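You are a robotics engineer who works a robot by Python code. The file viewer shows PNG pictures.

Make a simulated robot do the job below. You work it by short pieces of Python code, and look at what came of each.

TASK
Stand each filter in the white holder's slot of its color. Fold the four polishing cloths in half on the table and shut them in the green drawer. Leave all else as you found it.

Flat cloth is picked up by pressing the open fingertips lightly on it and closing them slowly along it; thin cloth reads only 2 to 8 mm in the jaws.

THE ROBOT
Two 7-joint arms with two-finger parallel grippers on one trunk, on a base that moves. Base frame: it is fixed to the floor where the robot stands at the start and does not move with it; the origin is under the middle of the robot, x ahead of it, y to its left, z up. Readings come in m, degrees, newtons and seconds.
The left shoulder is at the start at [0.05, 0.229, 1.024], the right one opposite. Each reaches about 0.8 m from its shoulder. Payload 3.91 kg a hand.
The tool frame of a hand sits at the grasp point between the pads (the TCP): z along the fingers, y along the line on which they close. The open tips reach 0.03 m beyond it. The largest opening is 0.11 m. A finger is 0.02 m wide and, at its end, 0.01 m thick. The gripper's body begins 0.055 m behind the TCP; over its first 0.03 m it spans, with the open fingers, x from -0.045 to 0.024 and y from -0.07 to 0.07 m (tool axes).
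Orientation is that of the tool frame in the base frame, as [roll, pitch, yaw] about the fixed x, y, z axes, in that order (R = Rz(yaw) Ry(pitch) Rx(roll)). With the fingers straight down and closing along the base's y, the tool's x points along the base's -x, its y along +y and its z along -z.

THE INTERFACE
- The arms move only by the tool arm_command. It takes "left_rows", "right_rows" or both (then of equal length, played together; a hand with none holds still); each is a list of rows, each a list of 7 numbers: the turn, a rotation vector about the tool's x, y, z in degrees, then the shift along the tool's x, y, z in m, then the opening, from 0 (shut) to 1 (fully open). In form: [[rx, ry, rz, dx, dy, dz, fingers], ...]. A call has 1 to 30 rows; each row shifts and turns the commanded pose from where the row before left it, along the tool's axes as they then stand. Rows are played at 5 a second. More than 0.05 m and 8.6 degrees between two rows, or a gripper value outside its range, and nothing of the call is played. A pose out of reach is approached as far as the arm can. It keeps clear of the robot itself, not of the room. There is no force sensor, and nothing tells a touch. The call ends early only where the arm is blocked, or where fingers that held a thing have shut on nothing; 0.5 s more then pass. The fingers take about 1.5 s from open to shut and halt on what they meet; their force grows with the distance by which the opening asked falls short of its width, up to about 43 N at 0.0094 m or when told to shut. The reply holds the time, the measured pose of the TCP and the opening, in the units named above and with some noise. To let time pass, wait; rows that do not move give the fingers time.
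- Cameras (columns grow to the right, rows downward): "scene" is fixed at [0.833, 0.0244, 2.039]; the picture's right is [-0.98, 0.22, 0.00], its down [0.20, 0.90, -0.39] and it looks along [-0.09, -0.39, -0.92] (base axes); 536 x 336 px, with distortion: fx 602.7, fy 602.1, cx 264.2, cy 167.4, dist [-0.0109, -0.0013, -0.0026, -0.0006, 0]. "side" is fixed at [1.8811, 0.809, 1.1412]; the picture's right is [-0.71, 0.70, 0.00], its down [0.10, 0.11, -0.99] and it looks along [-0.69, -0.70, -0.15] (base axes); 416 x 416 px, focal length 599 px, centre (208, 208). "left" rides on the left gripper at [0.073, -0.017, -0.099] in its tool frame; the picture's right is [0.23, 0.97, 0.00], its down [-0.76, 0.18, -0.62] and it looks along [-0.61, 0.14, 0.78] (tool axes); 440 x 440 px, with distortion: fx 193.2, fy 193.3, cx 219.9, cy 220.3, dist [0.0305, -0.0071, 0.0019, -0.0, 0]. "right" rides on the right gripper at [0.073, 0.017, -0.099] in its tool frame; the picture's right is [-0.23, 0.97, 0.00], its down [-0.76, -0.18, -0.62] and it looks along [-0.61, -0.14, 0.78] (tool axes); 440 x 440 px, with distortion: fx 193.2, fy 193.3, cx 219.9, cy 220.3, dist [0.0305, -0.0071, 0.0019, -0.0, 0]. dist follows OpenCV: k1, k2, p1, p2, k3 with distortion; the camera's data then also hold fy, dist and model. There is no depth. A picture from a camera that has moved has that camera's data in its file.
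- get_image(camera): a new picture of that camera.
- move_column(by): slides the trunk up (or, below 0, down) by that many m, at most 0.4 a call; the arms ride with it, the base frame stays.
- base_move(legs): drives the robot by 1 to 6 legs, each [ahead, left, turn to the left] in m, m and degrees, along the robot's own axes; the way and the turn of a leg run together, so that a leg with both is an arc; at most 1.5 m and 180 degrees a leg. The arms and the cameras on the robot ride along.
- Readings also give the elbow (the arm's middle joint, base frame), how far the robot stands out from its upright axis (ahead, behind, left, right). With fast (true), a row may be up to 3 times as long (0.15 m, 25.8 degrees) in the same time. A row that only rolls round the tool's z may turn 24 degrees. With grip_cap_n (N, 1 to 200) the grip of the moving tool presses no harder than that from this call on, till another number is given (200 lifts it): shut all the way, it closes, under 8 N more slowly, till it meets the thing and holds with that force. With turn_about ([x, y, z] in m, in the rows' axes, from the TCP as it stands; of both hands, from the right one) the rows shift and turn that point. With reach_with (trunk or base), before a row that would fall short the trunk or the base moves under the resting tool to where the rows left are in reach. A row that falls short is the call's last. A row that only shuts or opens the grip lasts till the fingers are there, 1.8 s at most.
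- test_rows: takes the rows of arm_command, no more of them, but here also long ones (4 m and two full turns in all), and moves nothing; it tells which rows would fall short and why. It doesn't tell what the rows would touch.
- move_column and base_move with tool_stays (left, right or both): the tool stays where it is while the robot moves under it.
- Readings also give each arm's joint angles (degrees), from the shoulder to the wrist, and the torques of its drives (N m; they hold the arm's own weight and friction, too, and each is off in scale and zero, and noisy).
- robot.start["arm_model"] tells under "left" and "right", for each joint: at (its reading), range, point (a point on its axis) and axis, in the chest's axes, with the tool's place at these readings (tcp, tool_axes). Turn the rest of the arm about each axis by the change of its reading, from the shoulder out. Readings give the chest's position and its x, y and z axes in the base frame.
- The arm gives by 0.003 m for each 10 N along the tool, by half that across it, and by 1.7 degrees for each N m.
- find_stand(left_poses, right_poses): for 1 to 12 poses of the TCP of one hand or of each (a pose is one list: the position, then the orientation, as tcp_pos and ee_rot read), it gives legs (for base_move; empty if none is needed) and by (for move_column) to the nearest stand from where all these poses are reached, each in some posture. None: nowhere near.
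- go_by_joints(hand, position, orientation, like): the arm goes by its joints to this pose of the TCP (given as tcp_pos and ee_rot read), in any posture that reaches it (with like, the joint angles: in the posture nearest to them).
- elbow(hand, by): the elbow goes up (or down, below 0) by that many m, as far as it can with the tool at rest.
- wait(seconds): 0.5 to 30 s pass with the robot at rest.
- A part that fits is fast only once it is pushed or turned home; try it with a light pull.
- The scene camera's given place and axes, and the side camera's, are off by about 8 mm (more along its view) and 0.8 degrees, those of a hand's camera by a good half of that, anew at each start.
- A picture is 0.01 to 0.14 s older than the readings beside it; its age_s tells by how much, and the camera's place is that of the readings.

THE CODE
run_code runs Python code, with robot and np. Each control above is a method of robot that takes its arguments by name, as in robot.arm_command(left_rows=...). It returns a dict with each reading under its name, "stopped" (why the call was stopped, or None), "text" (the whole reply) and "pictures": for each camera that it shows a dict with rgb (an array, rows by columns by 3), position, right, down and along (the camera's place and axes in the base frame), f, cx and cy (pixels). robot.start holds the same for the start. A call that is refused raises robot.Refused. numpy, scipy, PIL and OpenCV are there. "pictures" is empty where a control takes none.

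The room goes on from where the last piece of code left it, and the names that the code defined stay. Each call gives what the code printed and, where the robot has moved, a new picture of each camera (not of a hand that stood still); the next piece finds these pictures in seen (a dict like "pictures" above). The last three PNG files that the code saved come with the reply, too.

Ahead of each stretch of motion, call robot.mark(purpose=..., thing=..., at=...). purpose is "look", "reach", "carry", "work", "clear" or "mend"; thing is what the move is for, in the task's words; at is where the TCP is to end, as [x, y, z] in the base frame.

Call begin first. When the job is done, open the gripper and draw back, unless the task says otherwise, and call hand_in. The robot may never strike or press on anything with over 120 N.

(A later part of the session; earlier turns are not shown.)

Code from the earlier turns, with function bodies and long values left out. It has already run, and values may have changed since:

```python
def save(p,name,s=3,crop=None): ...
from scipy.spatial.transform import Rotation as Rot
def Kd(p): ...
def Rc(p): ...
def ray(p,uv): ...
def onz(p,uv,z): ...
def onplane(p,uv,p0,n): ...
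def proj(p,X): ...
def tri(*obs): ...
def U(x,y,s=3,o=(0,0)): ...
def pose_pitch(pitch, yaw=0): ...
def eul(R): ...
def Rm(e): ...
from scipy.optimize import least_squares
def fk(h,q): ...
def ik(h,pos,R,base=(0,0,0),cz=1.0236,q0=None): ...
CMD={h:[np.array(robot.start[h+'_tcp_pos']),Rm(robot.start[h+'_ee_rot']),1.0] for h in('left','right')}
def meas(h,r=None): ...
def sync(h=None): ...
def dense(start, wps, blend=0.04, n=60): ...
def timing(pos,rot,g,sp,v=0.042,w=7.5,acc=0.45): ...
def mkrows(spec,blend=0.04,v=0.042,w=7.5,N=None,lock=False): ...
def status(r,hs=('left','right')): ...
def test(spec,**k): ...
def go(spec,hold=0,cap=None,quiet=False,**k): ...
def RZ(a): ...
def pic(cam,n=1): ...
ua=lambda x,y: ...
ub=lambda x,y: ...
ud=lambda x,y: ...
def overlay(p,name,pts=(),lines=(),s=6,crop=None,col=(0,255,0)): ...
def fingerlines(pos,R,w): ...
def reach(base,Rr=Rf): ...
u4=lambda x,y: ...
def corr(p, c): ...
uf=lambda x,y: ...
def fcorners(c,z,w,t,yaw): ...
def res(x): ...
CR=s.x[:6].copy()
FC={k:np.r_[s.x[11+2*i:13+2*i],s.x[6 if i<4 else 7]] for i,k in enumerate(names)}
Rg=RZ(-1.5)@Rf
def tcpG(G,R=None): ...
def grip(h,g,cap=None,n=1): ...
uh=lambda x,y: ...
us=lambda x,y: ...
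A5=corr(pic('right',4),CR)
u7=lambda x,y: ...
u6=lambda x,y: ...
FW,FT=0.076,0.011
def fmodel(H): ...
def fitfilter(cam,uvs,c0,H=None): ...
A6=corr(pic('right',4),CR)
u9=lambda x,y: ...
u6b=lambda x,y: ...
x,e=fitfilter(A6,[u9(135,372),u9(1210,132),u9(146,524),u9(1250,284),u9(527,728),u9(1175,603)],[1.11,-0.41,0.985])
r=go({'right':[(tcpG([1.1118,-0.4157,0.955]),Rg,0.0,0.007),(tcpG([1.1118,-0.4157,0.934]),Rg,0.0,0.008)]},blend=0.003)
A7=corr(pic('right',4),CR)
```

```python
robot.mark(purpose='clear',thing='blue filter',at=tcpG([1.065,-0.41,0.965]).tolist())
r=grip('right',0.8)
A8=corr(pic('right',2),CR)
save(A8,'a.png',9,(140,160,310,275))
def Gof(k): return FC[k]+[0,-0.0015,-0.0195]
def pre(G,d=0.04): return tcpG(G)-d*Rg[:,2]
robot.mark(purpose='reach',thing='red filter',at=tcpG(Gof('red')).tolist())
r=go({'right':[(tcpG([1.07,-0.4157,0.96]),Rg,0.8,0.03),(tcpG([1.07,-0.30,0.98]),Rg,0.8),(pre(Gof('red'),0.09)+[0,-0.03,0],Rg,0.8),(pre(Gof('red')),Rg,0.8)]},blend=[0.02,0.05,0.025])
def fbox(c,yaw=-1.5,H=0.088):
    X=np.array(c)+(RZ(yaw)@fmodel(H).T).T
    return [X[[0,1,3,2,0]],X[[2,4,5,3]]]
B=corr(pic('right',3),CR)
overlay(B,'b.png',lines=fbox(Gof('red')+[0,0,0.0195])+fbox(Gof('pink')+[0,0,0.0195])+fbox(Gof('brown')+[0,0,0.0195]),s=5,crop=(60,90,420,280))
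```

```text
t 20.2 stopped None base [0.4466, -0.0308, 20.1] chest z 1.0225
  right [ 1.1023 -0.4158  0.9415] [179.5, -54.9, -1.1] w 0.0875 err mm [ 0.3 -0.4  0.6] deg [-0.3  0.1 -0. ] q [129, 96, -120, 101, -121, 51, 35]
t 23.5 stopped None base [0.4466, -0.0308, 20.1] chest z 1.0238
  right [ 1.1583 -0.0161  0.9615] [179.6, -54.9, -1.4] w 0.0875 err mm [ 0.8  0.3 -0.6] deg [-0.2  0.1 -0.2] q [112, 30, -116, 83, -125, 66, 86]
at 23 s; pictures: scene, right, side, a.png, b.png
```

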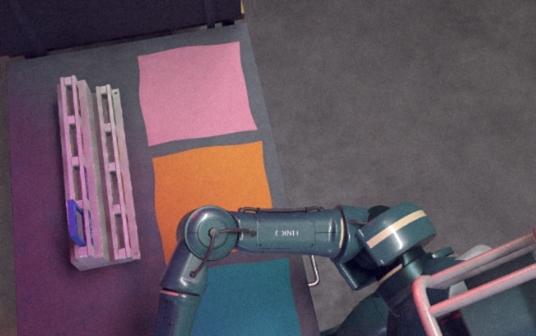

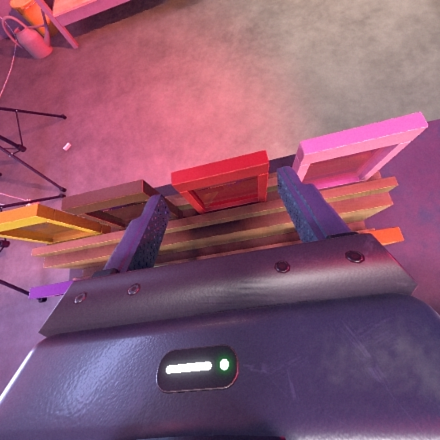

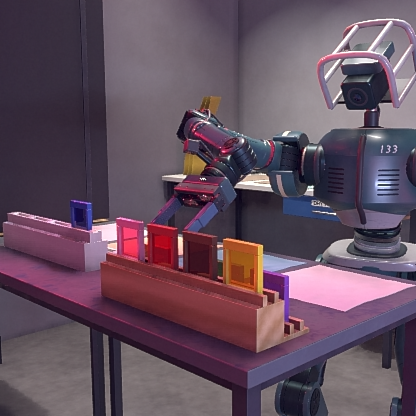

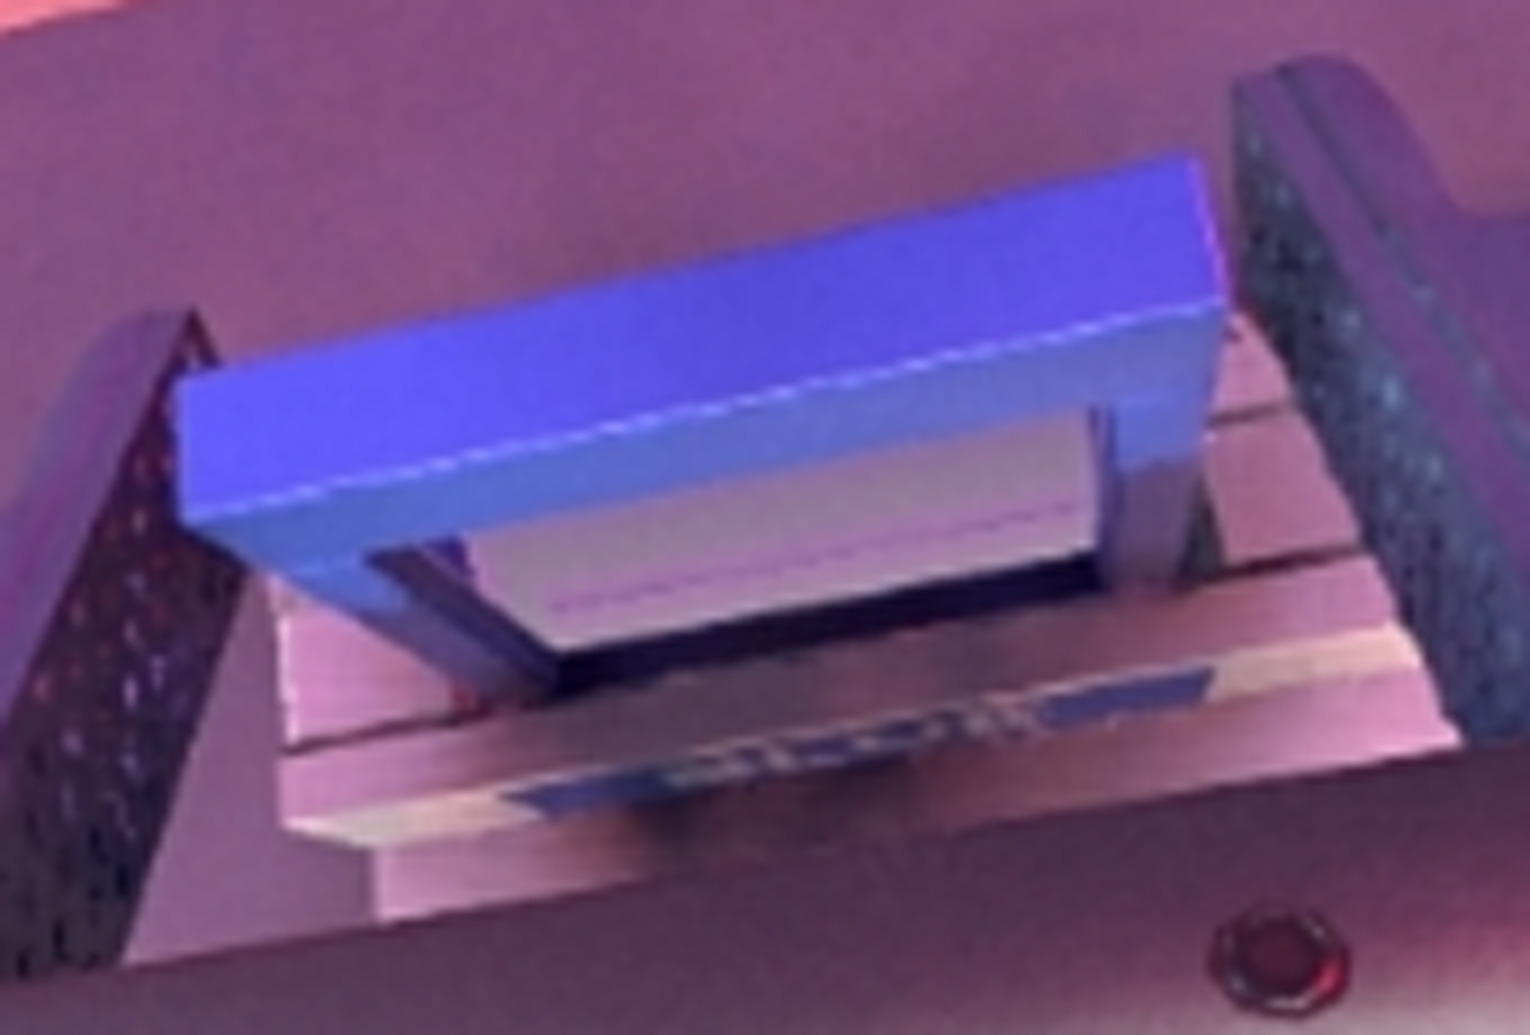

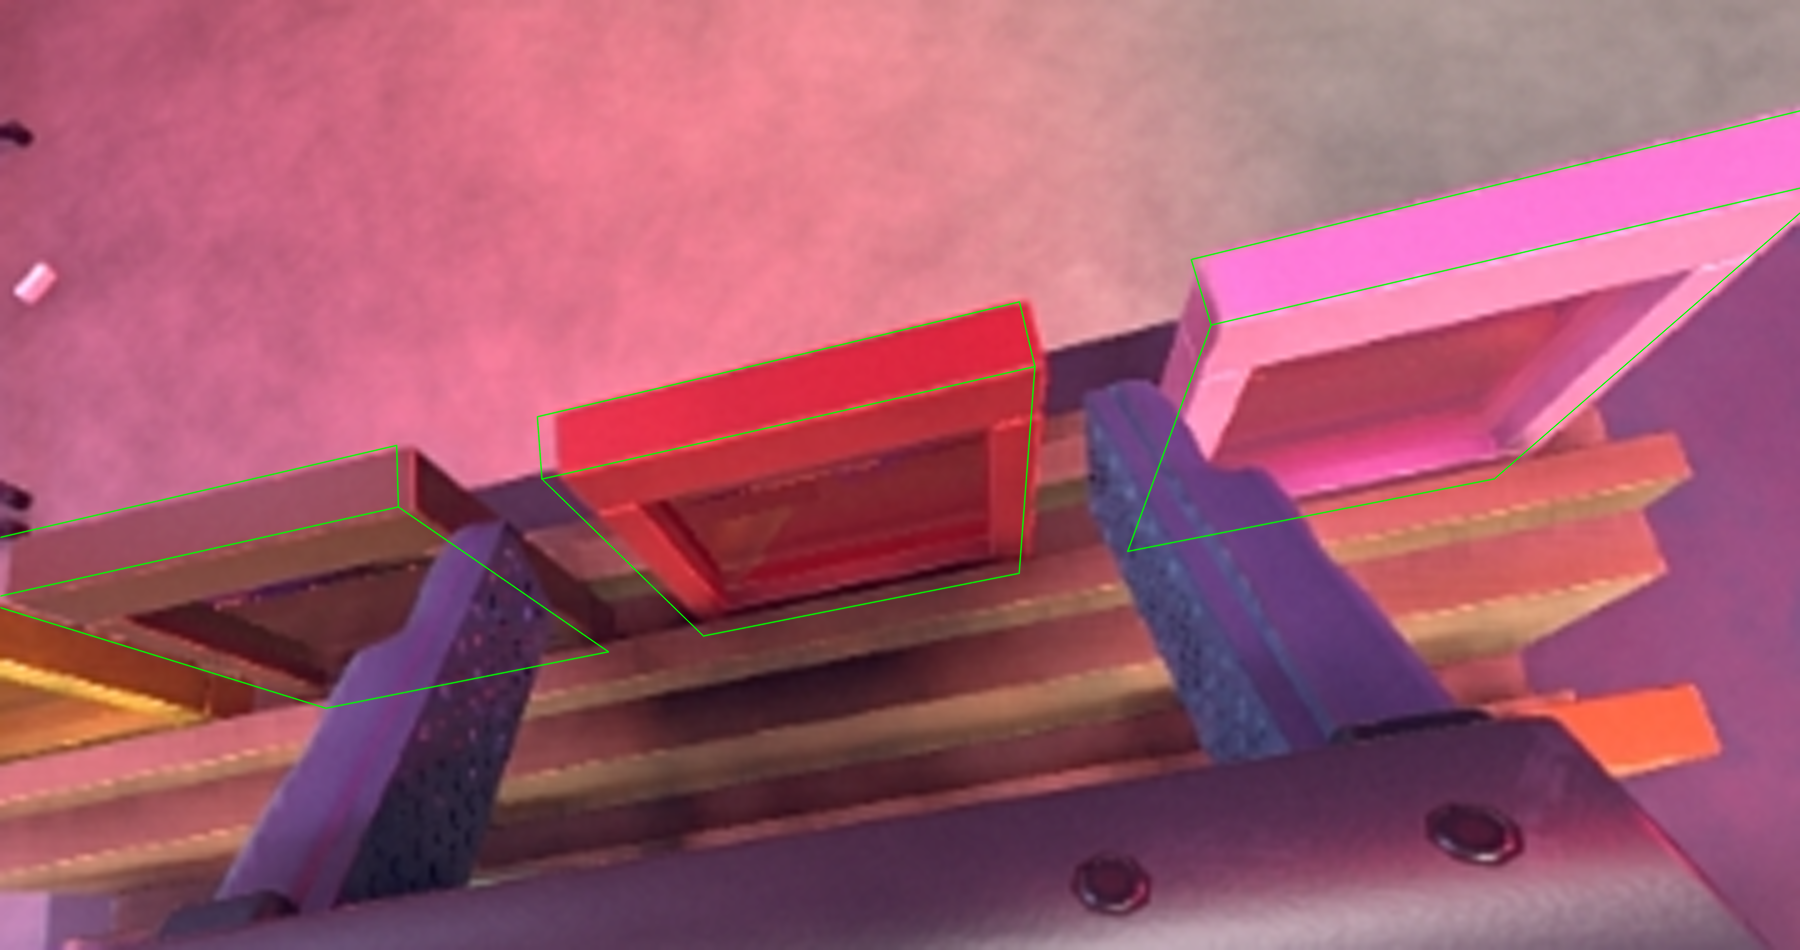

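```python
def fittop(cam,uvs,c0,yaw=-1.5):
    idx=[i for i,u in enumerate(uvs) if u is not None]
    f=lambda x:(proj(cam,x+(RZ(yaw)@fmodel(.088).T).T[idx])-np.array([uvs[i] for i in idx])).ravel()
    s=least_squares(f,np.array(c0,float),x_scale=.001);return s.x,s.fun.round(1)
u5=lambda x,y:U(x,y,5,(60,90))
c,e=fittop(B,[u5(554,414),u5(1030,299),u5(559,474),u5(1046,364)],FC['red']);print(c,e)
print('blue after',fittop(A8,[u9(175,379),u9(1192,152),u9(186,524),u9(1226,298)],[1.11,-.41,.95]),'before',fittop(A7,[u9(135,372),u9(1210,132),u9(146,524),u9(1250,284)],[1.11,-.41,.95]))
def take(c):
    G=np.array(c)+[0,0,-0.0185]
    go({'right':[(tcpG(G),Rg,0.8,0.025)]})
    r=grip('right',0.0,cap=28)
    return G,r['right_grip_width']
G,w=take(c)
def slot(row,i):  # i=0 at the +y end
    return np.array([1.1118-0.0025*i-(0.064 if row=='F' else 0),-0.4157-0.1*i+(0.0016 if row=='F' else 0),0.884-(0.06 if row=='F' else 0)])
sl=slot('F',0)
if 0.07<w<0.08:
    robot.mark(purpose='carry',thing='red filter',at=tcpG(sl+[0,0,0.045]).tolist())
    r=go({'right':[(tcpG(G+[0,0,0.04]),Rg,0.0,0.02),(tcpG([1.12,-0.05,0.995]),Rg,0.0),(tcpG([1.05,-0.25,0.97]),Rg,0.0),(tcpG(sl+[0,0,0.105]),Rg,0.0),(tcpG(sl+[0,0,0.082]),Rg,0.0,0.02)]},blend=[0.015,0.04,0.05,0.02])
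    B=corr(pic('right',4),CR)
    save(B,'a.png',5,(60,90,440,290));save(B,'b.png',9,(140,160,310,275))
```

```text
[ 1.2013 -0.0195  0.9496] [ 0.  -0.1  0.   0.1 -0.   0.1 -0.  -0.1]
blue after (array([ 1.1143, -0.4154,  0.946 ]), array([ 0. , -0.4,  0.1,  0.8, -0.4, -1.2,  0.2,  0.6])) before (array([ 1.1124, -0.4156,  0.9517]), array([ 0.1, -0.4,  0.3,  0.7, -0.4, -1.2,  0. ,  0.8]))
t 24.7 stopped None base [0.4466, -0.0308, 20.1] chest z 1.0238
  right [ 1.1923 -0.0188  0.9383] [179.4, -54.9, -1.2] w 0.0875 err mm [0.8 0.5 0.3] deg [-0.3  0.1 -0.2] q [108, 28, -116, 74, -126, 60, 83]
t 25.7 stopped None base [0.4466, -0.0308, 20.1] chest z 1.0238
  right [ 1.1923 -0.0188  0.9386] [-179.7, -55.1, -1.9] w 0.0756 err mm [0.8 0.5 0.6] deg [ 0.2 -0.1 -0.2] q [108, 29, -116, 74, -126, 60, 83]
t 29.4 stopped None base [0.4466, -0.0308, 20.1] chest z 1.0236
  right [ 1.0379 -0.4133  0.9129] [179.5, -55.2, -1.1] w 0.0756 err mm [-0.1  0.5  0. ] deg [-0.3 -0.2 -0. ] q [130, 110, -120, 116, -128, 56, 36]
at 29 s; pictures: scene, right, side, a.png, b.png
```

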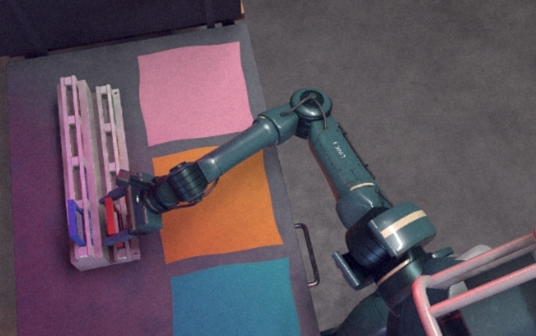

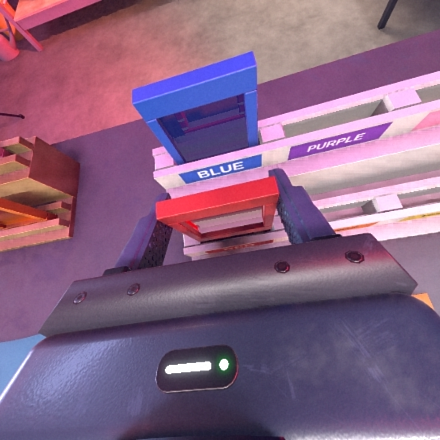

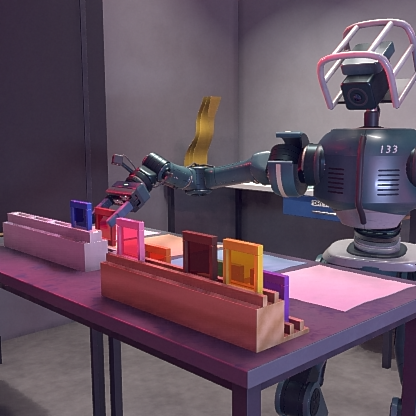

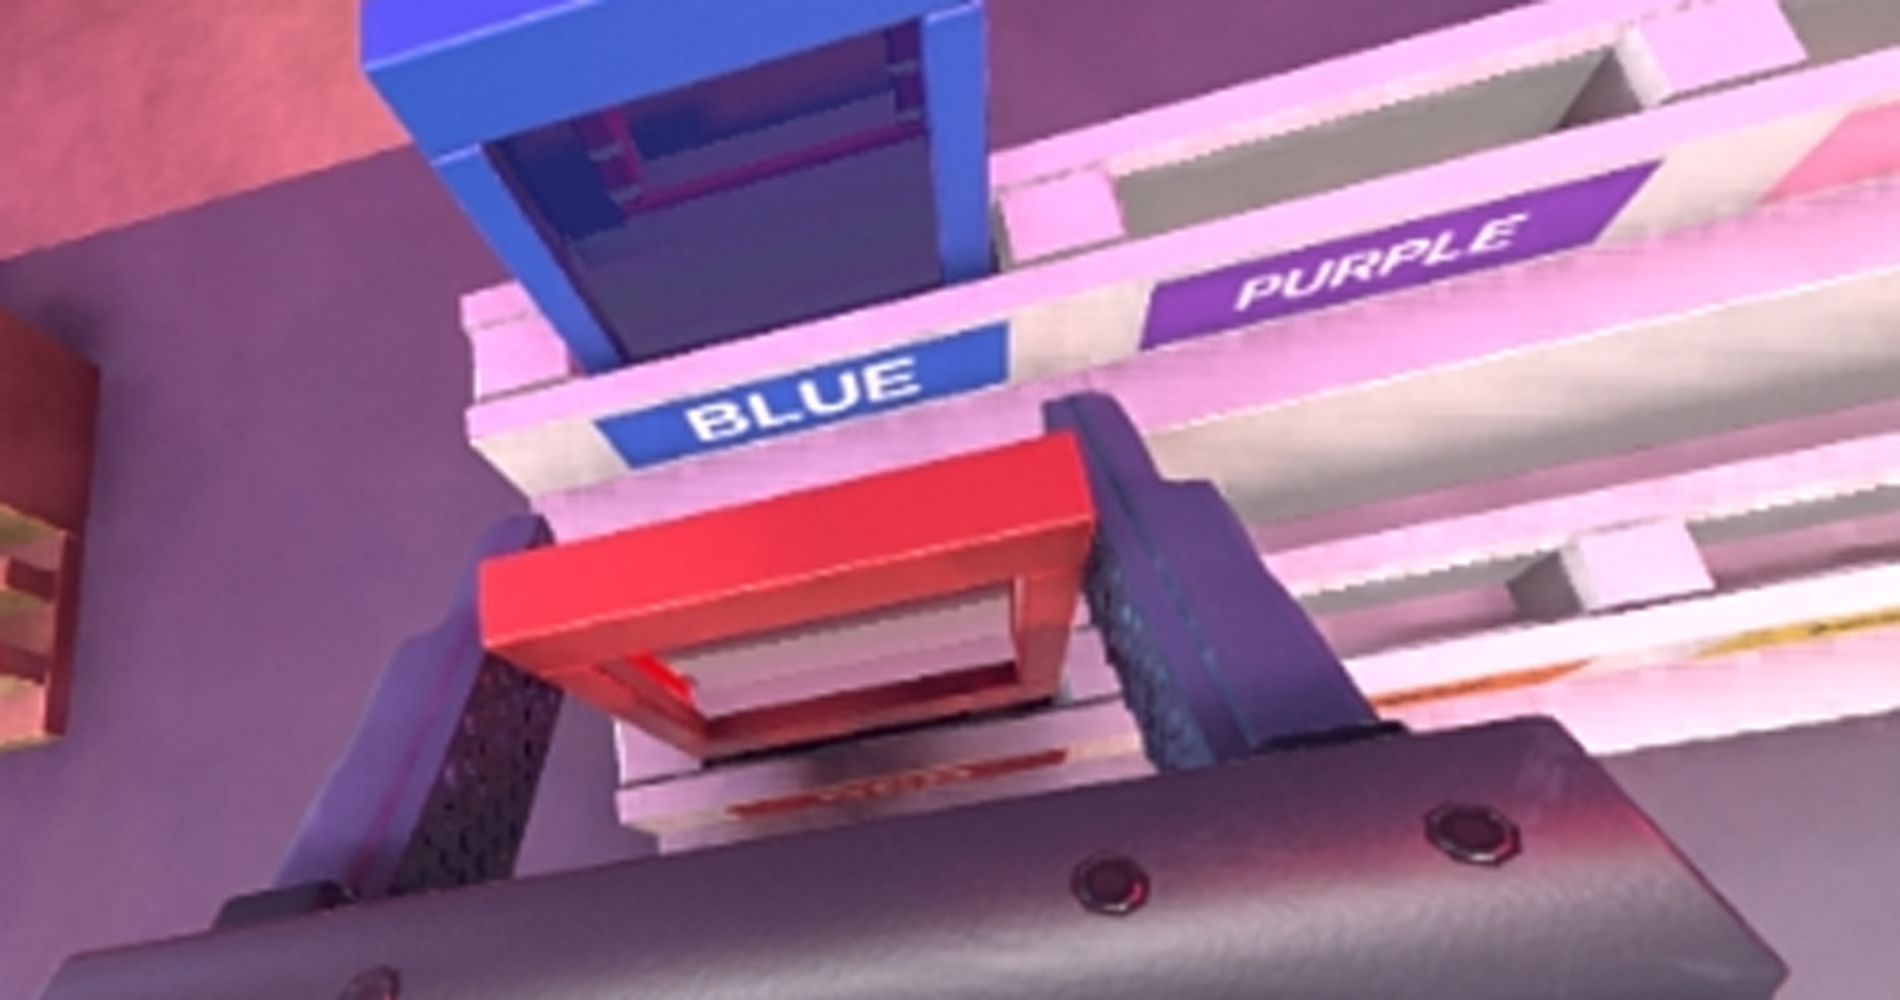

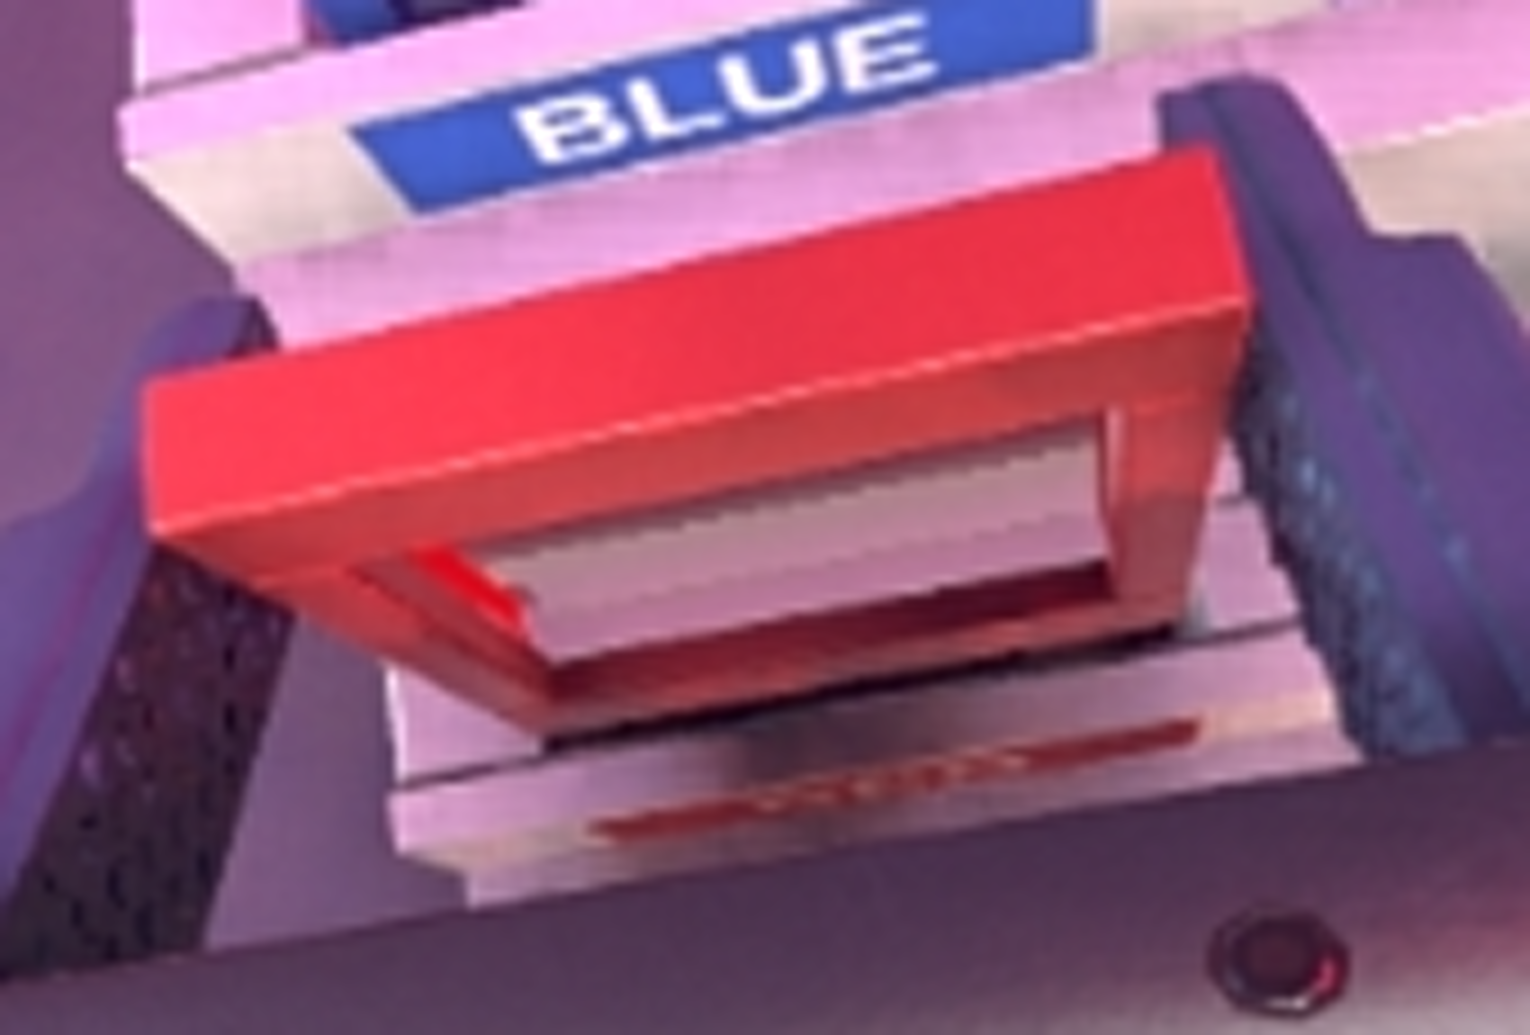

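```python
def align(cam,fu,su,zr):
    c0=meas('right')[0]+0.012*Rg[:,2]+[0,0,0.0185]
    x,e=fitfilter(cam,[u9(*q) for q in fu],c0,H=0.088)
    Rr=Rot.from_rotvec(np.radians(x[3:6]))
    b=x[:3]+Rr.apply([0,0,-0.088]);bf=x[:3]+Rr.apply([-FT/2,0,-0.088])
    s=np.array([onz(cam,u9(*q),zr) for q in su]);sc=s.mean(0)+[0.0072,0,0]
    print('filter top',x[:3],'rot',x[3:6].round(1),'res',np.abs(e).max().round(1),'bottom',b,'slot',sc,'len',(s[0]-s[1])[:2])
    d=sc-b;print('offset mm',(d*1000).round(1));return d
def seat(d,depth=0.0265):
    p=CMD['right'][0].copy();q=p+[d[0],d[1],0]
    go({'right':[(q+[0,0,d[2]+0.003],Rg,0.0,0.007),(q+[0,0,d[2]-depth],Rg,0.0,0.009)]},blend=0.003)
    return corr(pic('right',2),CR)
d=align(B,[(141,385),(1215,145),(152,538),(1253,297),(535,738),(1180,612)],[(544,753),(1177,632)],0.824)
if np.abs(d[:2]).max()<0.004:
    B2=seat(d);save(B2,'a.png',9,(140,160,310,275))
```

```text
filter top [ 1.0468 -0.4131  0.9233] rot [-0.6  0.2 -0.9] res 0.5 bottom [ 1.0465 -0.414   0.8353] slot [ 1.0484 -0.4132  0.824 ] len [0.0008 0.0778]
offset mm [  1.9   0.8 -11.3]
t 30.6 stopped None base [0.4466, -0.0308, 20.1] chest z 1.0233
  right [ 1.0404 -0.4131  0.8774] [179.8, -55.1, -1.5] w 0.0756 err mm [ 0.5 -0.1  2.3] deg [-0.1 -0.1 -0.2] q [130, 111, -126, 115, -133, 50, 39]
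at 31 s; pictures: scene, right, side, a.png
```

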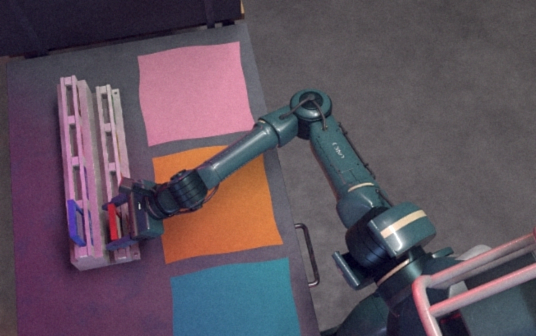

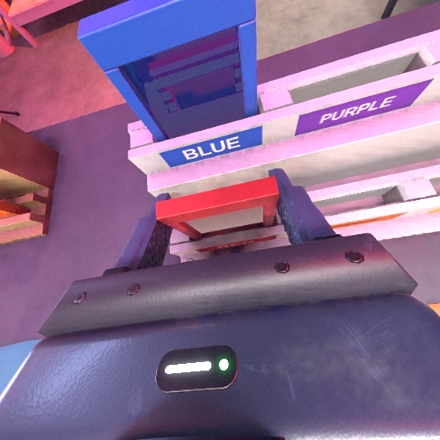

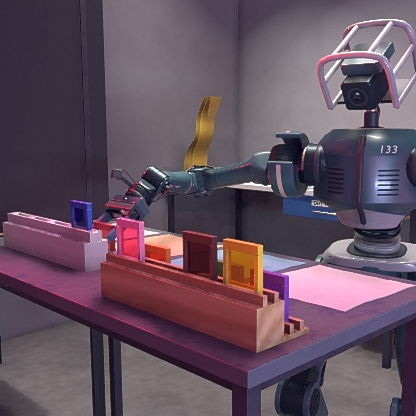

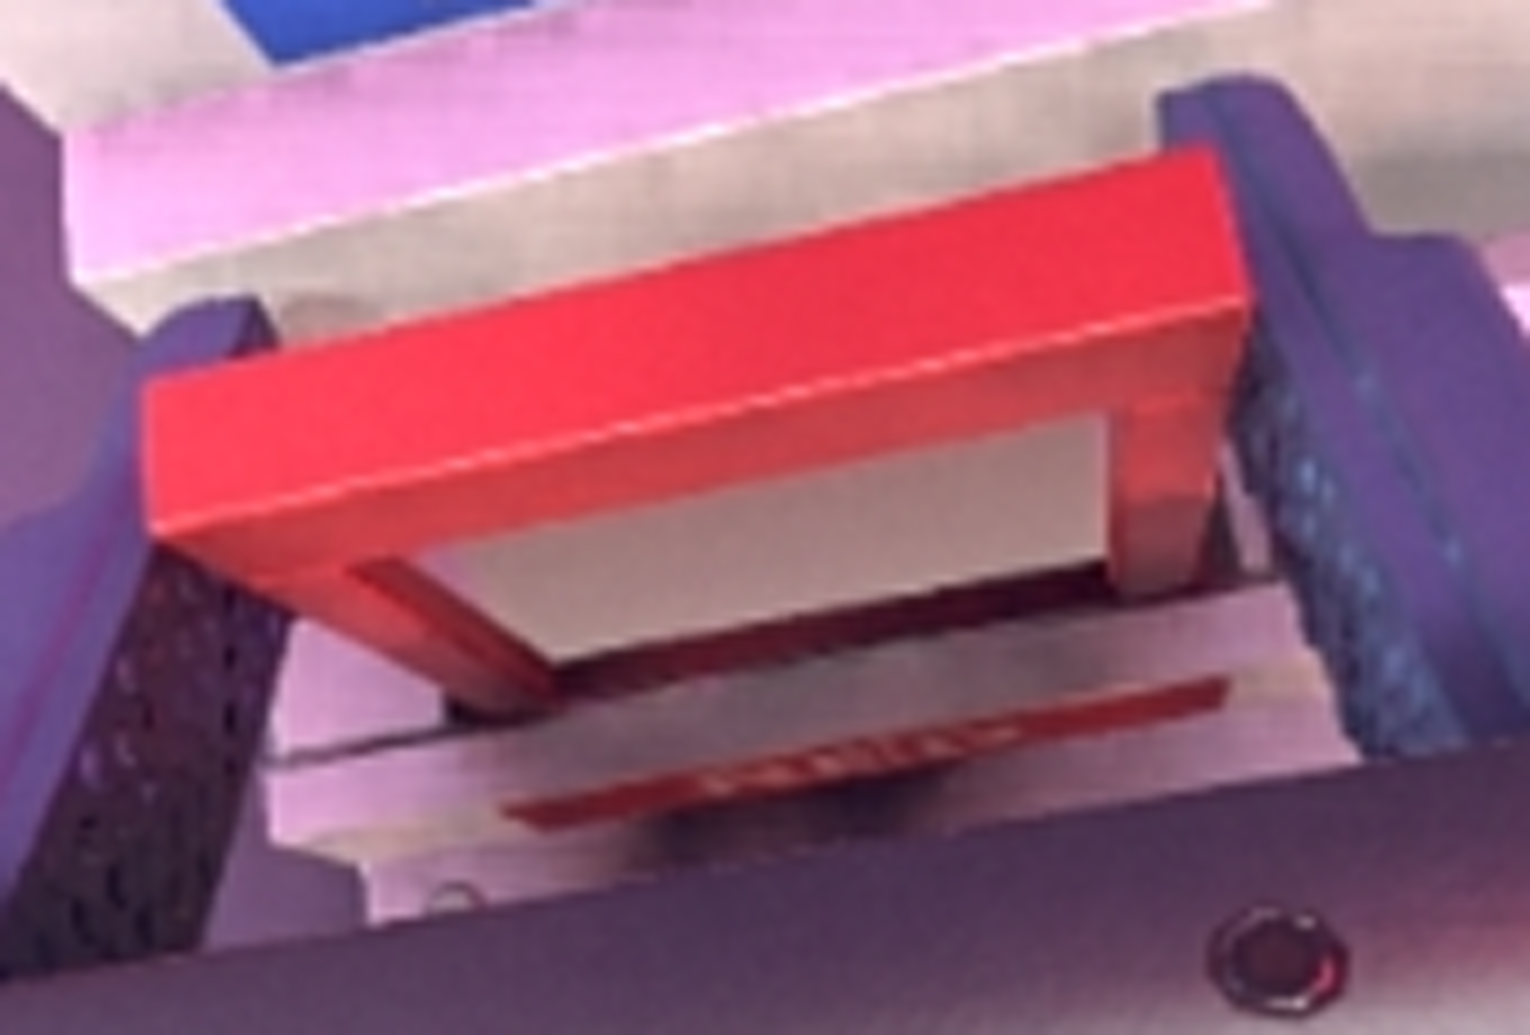

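```python
def cof(k):
    rear=k in('pink','red','brown','yellow')
    return FC[k]+([0.0012,-0.003,-0.002] if rear else [0.0003,-0.002,-0.001])
def release(name):
    robot.mark(purpose='clear',thing=name+' filter',at=(CMD['right'][0]-0.045*Rg[:,2]).tolist())
    grip('right',0.8);return corr(pic('right',2),CR)
def fetch(k,stop=False):
    G=cof(k)+[0,0,-0.0185];p=CMD['right'][0];rear=k in('pink','red','brown','yellow')
    robot.mark(purpose='reach',thing=k+' filter',at=tcpG(G).tolist())
    out=p-0.05*Rg[:,2];zt_=max(out[2]+0.01,pre(G,0.075)[2])
    wp=[(out,Rg,0.8,0.03),([min(out[0],1.03),max(out[1]+0.1,-0.32),zt_],Rg,0.8),(pre(G,0.075)+[0,-0.012,0],Rg,0.8),(pre(G,0.035),Rg,0.8)]
    if not stop: wp.append((tcpG(G),Rg,0.8,0.02))
    r=go({'right':wp},blend=[0.02,0.06,0.03,0.005])
    if r['stopped'] or stop: return G,None
    r=grip('right',0.0,cap=28)
    return G,r['right_grip_width']
def carry(k,G,row,i):
    sl=slot(row,i);rear=G[2]>0.9
    robot.mark(purpose='carry',thing=k+' filter',at=tcpG(sl+[0,0,0.045]).tolist())
    wp=[(tcpG(G+[0,0,0.04]),Rg,0.0,0.02)]
    if rear: wp+=[(tcpG([1.11,G[1]-0.04,0.995]),Rg,0.0),(tcpG([1.03,-0.30,0.99 if row=='R' else 0.965]),Rg,0.0)]
    else: wp+=[(tcpG([1.065,G[1]-0.02,0.945]),Rg,0.0),(tcpG([1.02,-0.30,0.99 if row=='R' else 0.965]),Rg,0.0)]
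    if row=='R': wp+=[(tcpG(sl+[-0.065,0.025,0.112]),Rg,0.0),(tcpG(sl+[0,0,0.105]),Rg,0.0),(tcpG(sl+[0,0,0.082]),Rg,0.0,0.02)]
    else: wp+=[(tcpG(sl+[-0.055,0.025,0.135]),Rg,0.0),(tcpG(sl+[0,0,0.11]),Rg,0.0),(tcpG(sl+[0,0,0.082]),Rg,0.0,0.02)]
    return wp
BL=[0.015,0.04,0.06,0.04,0.015]
def over():
    B=corr(pic('right',4),CR)
    save(B,'b.png',9,(140,160,310,275));return B
E=release('red');save(E,'a.png',6,(140,160,310,275))
G,w=fetch('pink')
if w and 0.07<w<0.08:
    r=go({'right':carry('pink',G,'R',2)},blend=BL);B=over()
```

```text
t 31.2 stopped None base [0.4466, -0.0307, 20.2] chest z 1.0232
  right [ 1.0394 -0.4114  0.8754] [179.8, -55.2, -1.5] w 0.0878 err mm [-0.5  1.6  0.3] deg [-0.1 -0.2 -0.2] q [130, 111, -126, 115, -133, 50, 39]
t 34.6 stopped None base [0.4466, -0.0308, 20.1] chest z 1.0243
  right [ 1.1893 -0.1187  0.9383] [-179.9, -55.0, -1.6] w 0.0878 err mm [0.4 0.4 0.1] deg [ 0.1 -0.  -0. ] q [112, 44, -120, 85, -128, 56, 80]
t 35.5 stopped None base [0.4466, -0.0308, 20.1] chest z 1.0243
  right [ 1.1892 -0.1186  0.9384] [-179.9, -55.0, -1.6] w 0.0756 err mm [0.3 0.5 0.2] deg [ 0.1 -0.  -0. ] q [112, 44, -120, 85, -129, 56, 80]
t 39.7 stopped None base [0.4466, -0.0308, 20.1] chest z 1.0239
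  right [ 1.0965 -0.6155  0.9735] [-179.7, -55.0, -1.8] w 0.0756 err mm [-0.5 -0.1  0.6] deg [ 0.2 -0.  -0.1] q [139, 99, -116, 66, -94, 54, -15]
at 40 s; pictures: scene, right, side, a.png, b.png
```

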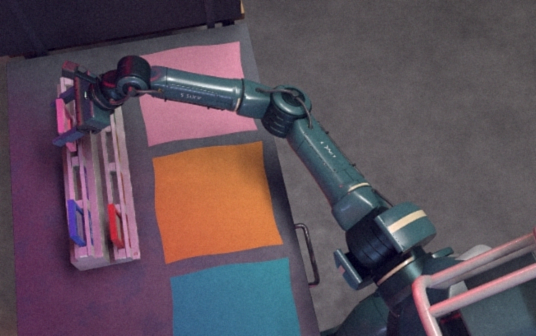

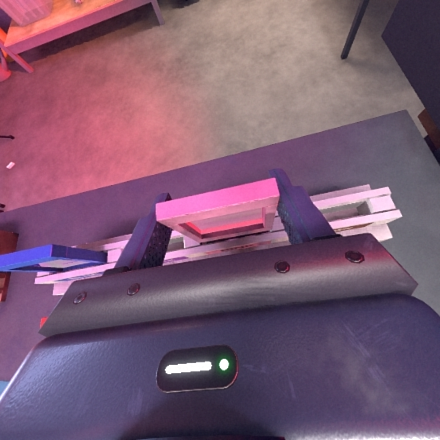

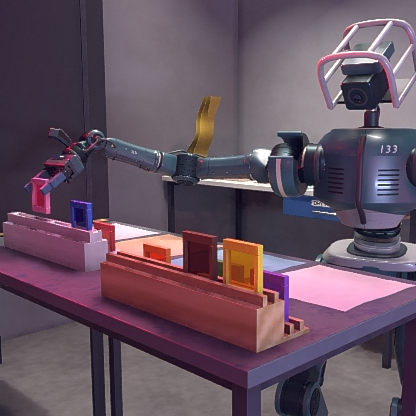

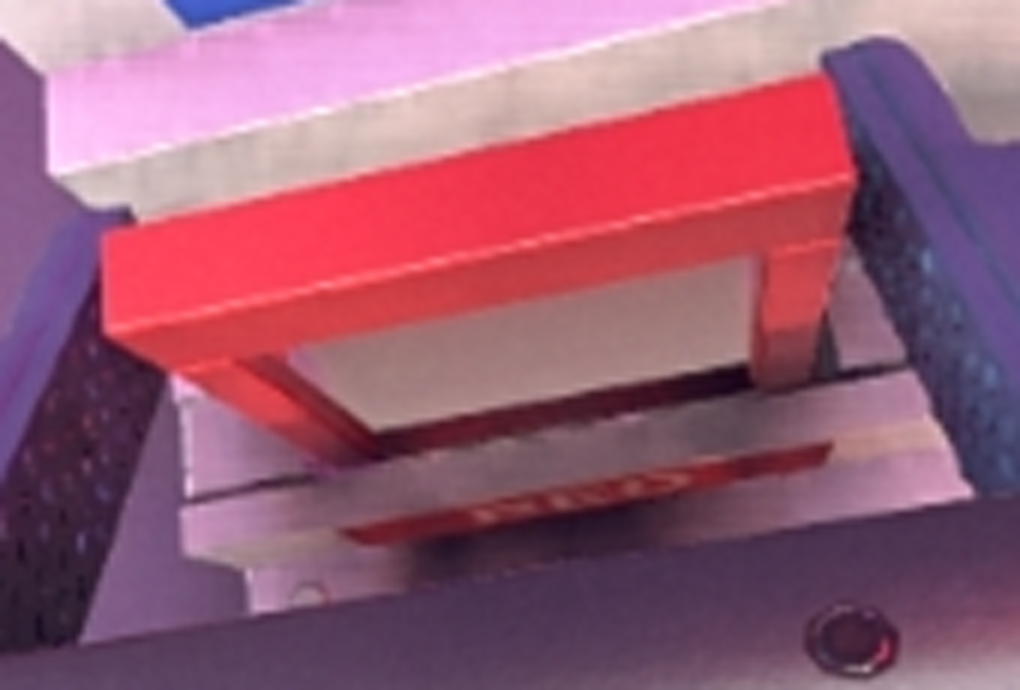

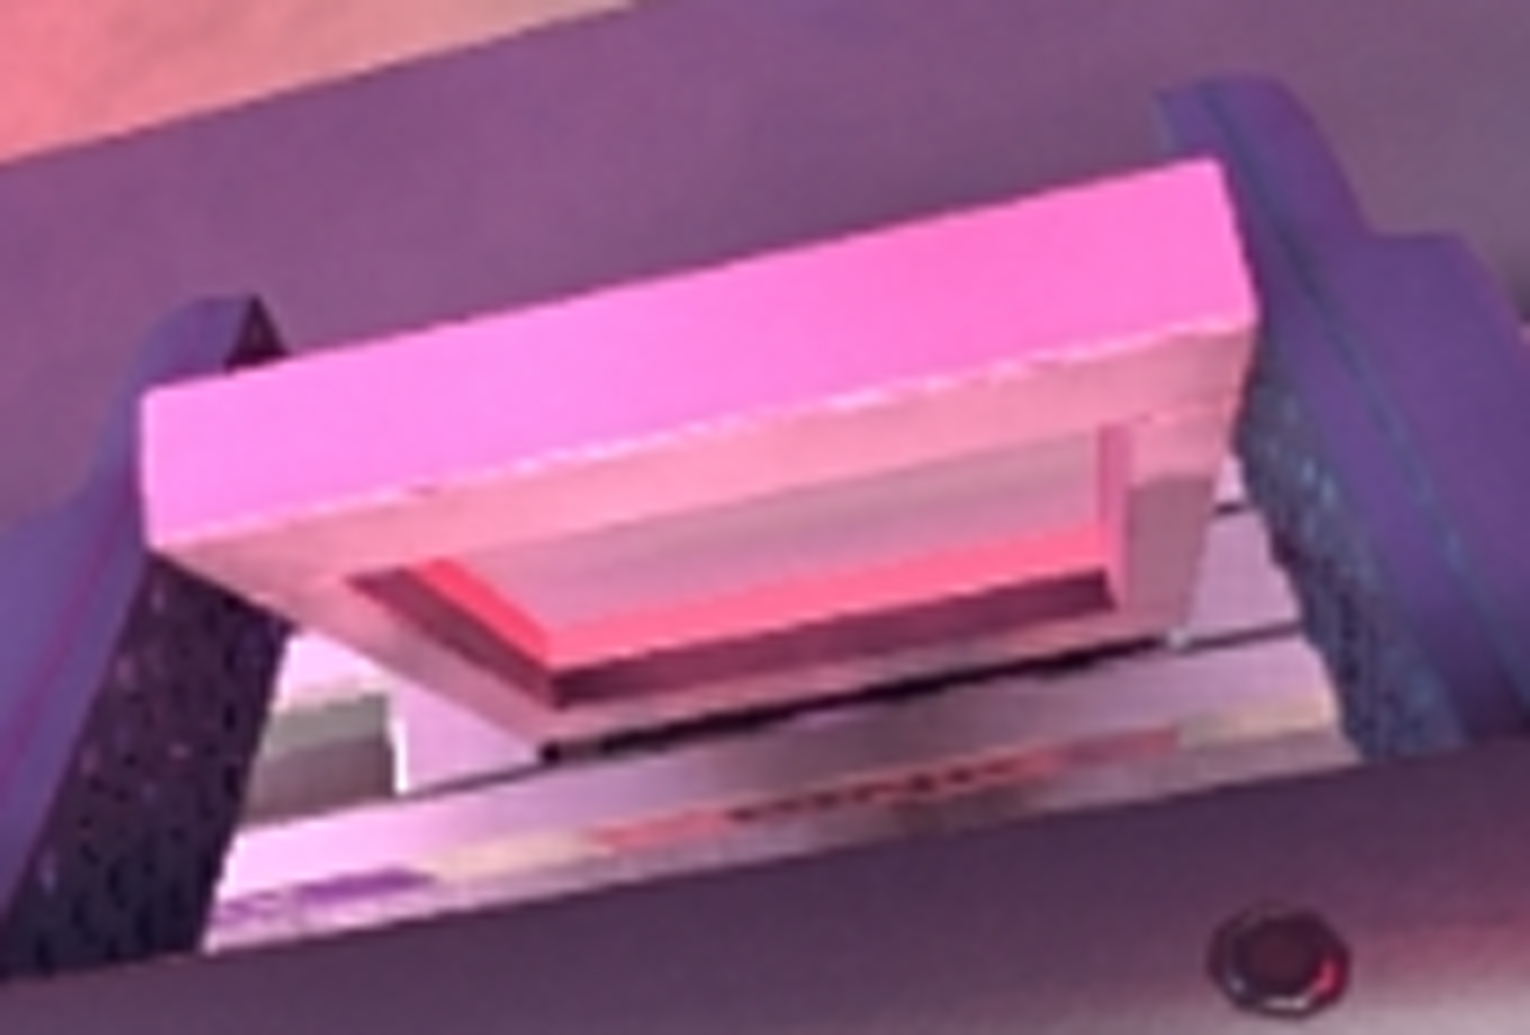

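```python
d=align(B,[(141,395),(1217,155),(148,548),(1260,312),(535,745),(1182,622)],[(537,766),(1166,648)],0.882)
if np.abs(d[:2]).max()<0.0045:
    B2=seat(d,0.025);save(B2,'a.png',7,(140,160,310,275))
```

```text
filter top [ 1.1046 -0.6156  0.9844] rot [-0.2  0.3 -1.1] res 0.5 bottom [ 1.1041 -0.6158  0.8964] slot [ 1.1061 -0.6132  0.882 ] len [0.0012 0.0784]
offset mm [  2.    2.6 -14.4]
t 41.0 stopped None base [0.4466, -0.0308, 20.1] chest z 1.0239
  right [ 1.0993 -0.6133  0.9338] [179.8, -55.0, -1.4] w 0.0756 err mm [ 0.3 -0.5  0.3] deg [-0.1  0.  -0.1] q [136, 100, -120, 67, -91, 47, -15]
at 41 s; pictures: scene, right, side, a.png
```

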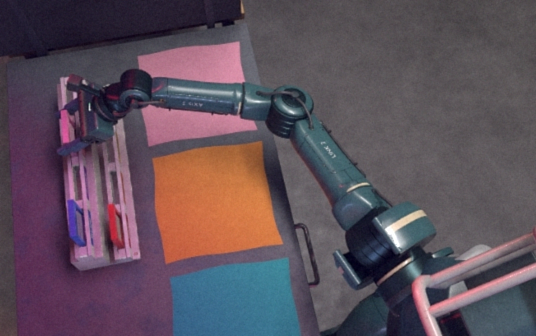

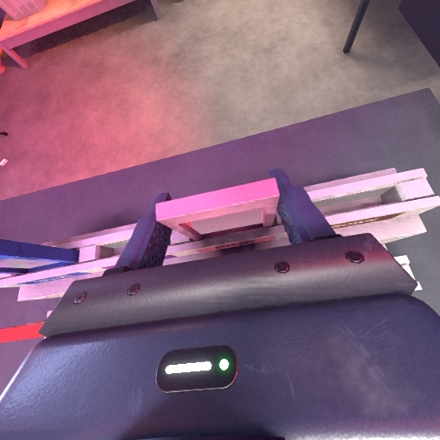

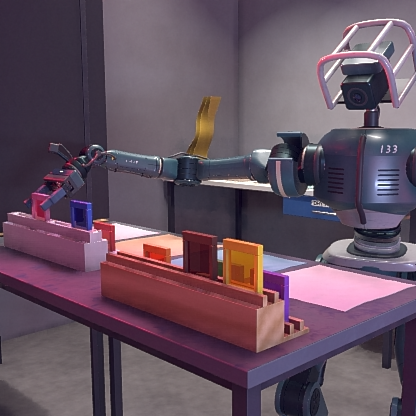

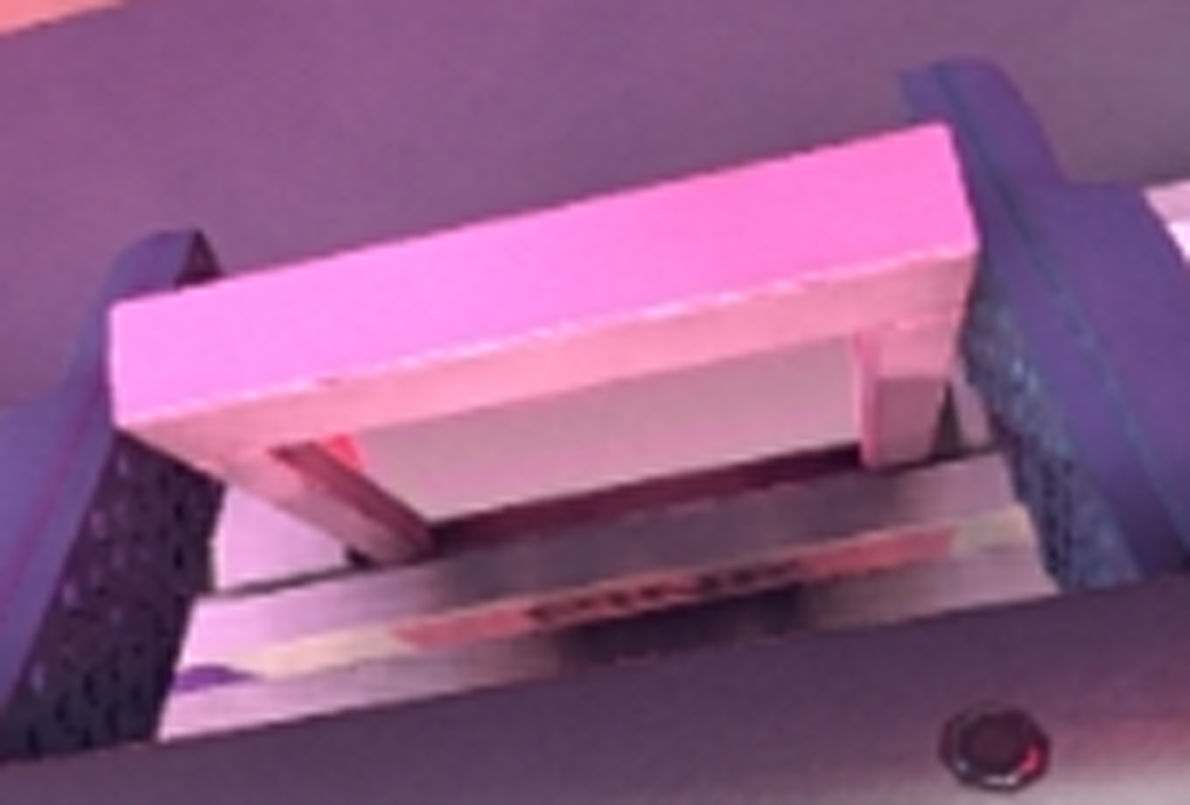

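```python
def slot(row,i):
    return np.array([1.1122-0.0022*i-(0.0632 if row=='F' else 0),-0.4153-0.099*i+(0.0018 if row=='F' else 0),0.8835-0.0007*i-(0.06 if row=='F' else 0)])
E=release('pink');save(E,'a.png',6,(140,160,310,275))
Gp=cof('purple')+[0,0,-0.0185]
t=test({'right':[([1.03,-0.3,0.97],Rg),(pre(Gp,0.075),Rg),(tcpG(Gp),Rg),(tcpG(Gp+[0,0,0.04]),Rg)]})
if t.get('every row is in reach') is not None or 'every row is in reach' in t['text']:
    G,w=fetch('purple')
    if w and 0.07<w<0.08:
        r=go({'right':carry('purple',G,'R',1)},blend=BL);B=over()
```

```text
t 41.5 stopped None base [0.4466, -0.0307, 20.1] chest z 1.0239
  right [ 1.0989 -0.6126  0.9337] [179.8, -55.0, -1.3] w 0.0875 err mm [-0.1  0.2  0.2] deg [-0.1  0.   0. ] q [136, 100, -120, 67, -91, 47, -15]
24 rows: every row is in reach
t 47.0 stopped None base [0.4466, -0.0308, 20.1] chest z 1.0234
  right [1.133  0.1847 0.8802] [179.6, -55.0, -1.3] w 0.0875 err mm [0.7 0.7 0.7] deg [-0.2  0.  -0.1] q [95, -7, -113, 43, -125, 65, 87]
t 47.8 stopped None base [0.4466, -0.0308, 20.1] chest z 1.0234
  right [1.1334 0.1845 0.88  ] [179.6, -55.1, -1.3] w 0.0756 err mm [1.1 0.5 0.5] deg [-0.2 -0.1 -0.1] q [95, -7, -114, 43, -125, 65, 87]
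t 50.3 stopped stopped in row 10 (right hand): the held thing left the tool; the commanded pose is now the measured one base [0.4466, -0.0307, 20.1] chest z 1.024
  right [ 1.0354 -0.0449  0.9722] [-179.9, -55.2, -1.5] w 0.0525 err mm [-64.8 469.1   0.5] deg [ 0.1 -0.2  0.1] q [121, 41, -116, 114, -127, 80, 100]
time_s: 50.3
left_tcp_pos: [0.6061, 0.4101, 0.9504]
left_ee_rot: [179.9, 0.1, -160.0]
left_grip_width: 0.1099
left_joint angles: [103.8, 87.4, -78.6, 127.7, 106.4, -109.3, 43.1]
left_joint torques: [4.47, -2.67, 5.64, -2.51, 0.0, -0.03, 0.1]
left_elbow: [0.3401, 0.503, 1.036]
right_tcp_pos: [1.0354, -0.0449, 0.9722]
right_ee_rot: [-179.9, -55.2, -1.5]
right_grip_width: 0.0525
right_joint angles: [120.9, 41.0, -116.0, 114.5, -127.0, 80.4, 99.5]
right_joint torques: [11.44, -1.43, 6.04, -1.88, -1.0, 0.06, -0.02]
right_elbow: [0.8399, -0.333, 1.1428]
right joints allow a turn about the tool's z of: [110.0, -280.0]
trunk travel left (down, up): [-0.244, 0.259]
robot x, y, heading: [0.4466, -0.0307, 20.1]
stands out: [0.59, 0.3, 0.6, 0.48]
chest position: [0.4473, -0.0306, 1.024]
chest axes: [[0.9394, 0.3428, 0.0], [-0.3428, 0.9394, 0.0], [0.0, 0.0, 1.0]]
stopped in row 10 (right hand): the held thing left the tool; the commanded pose is now the measured one
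at 51 s; pictures: scene, right, side, a.png, b.png
```

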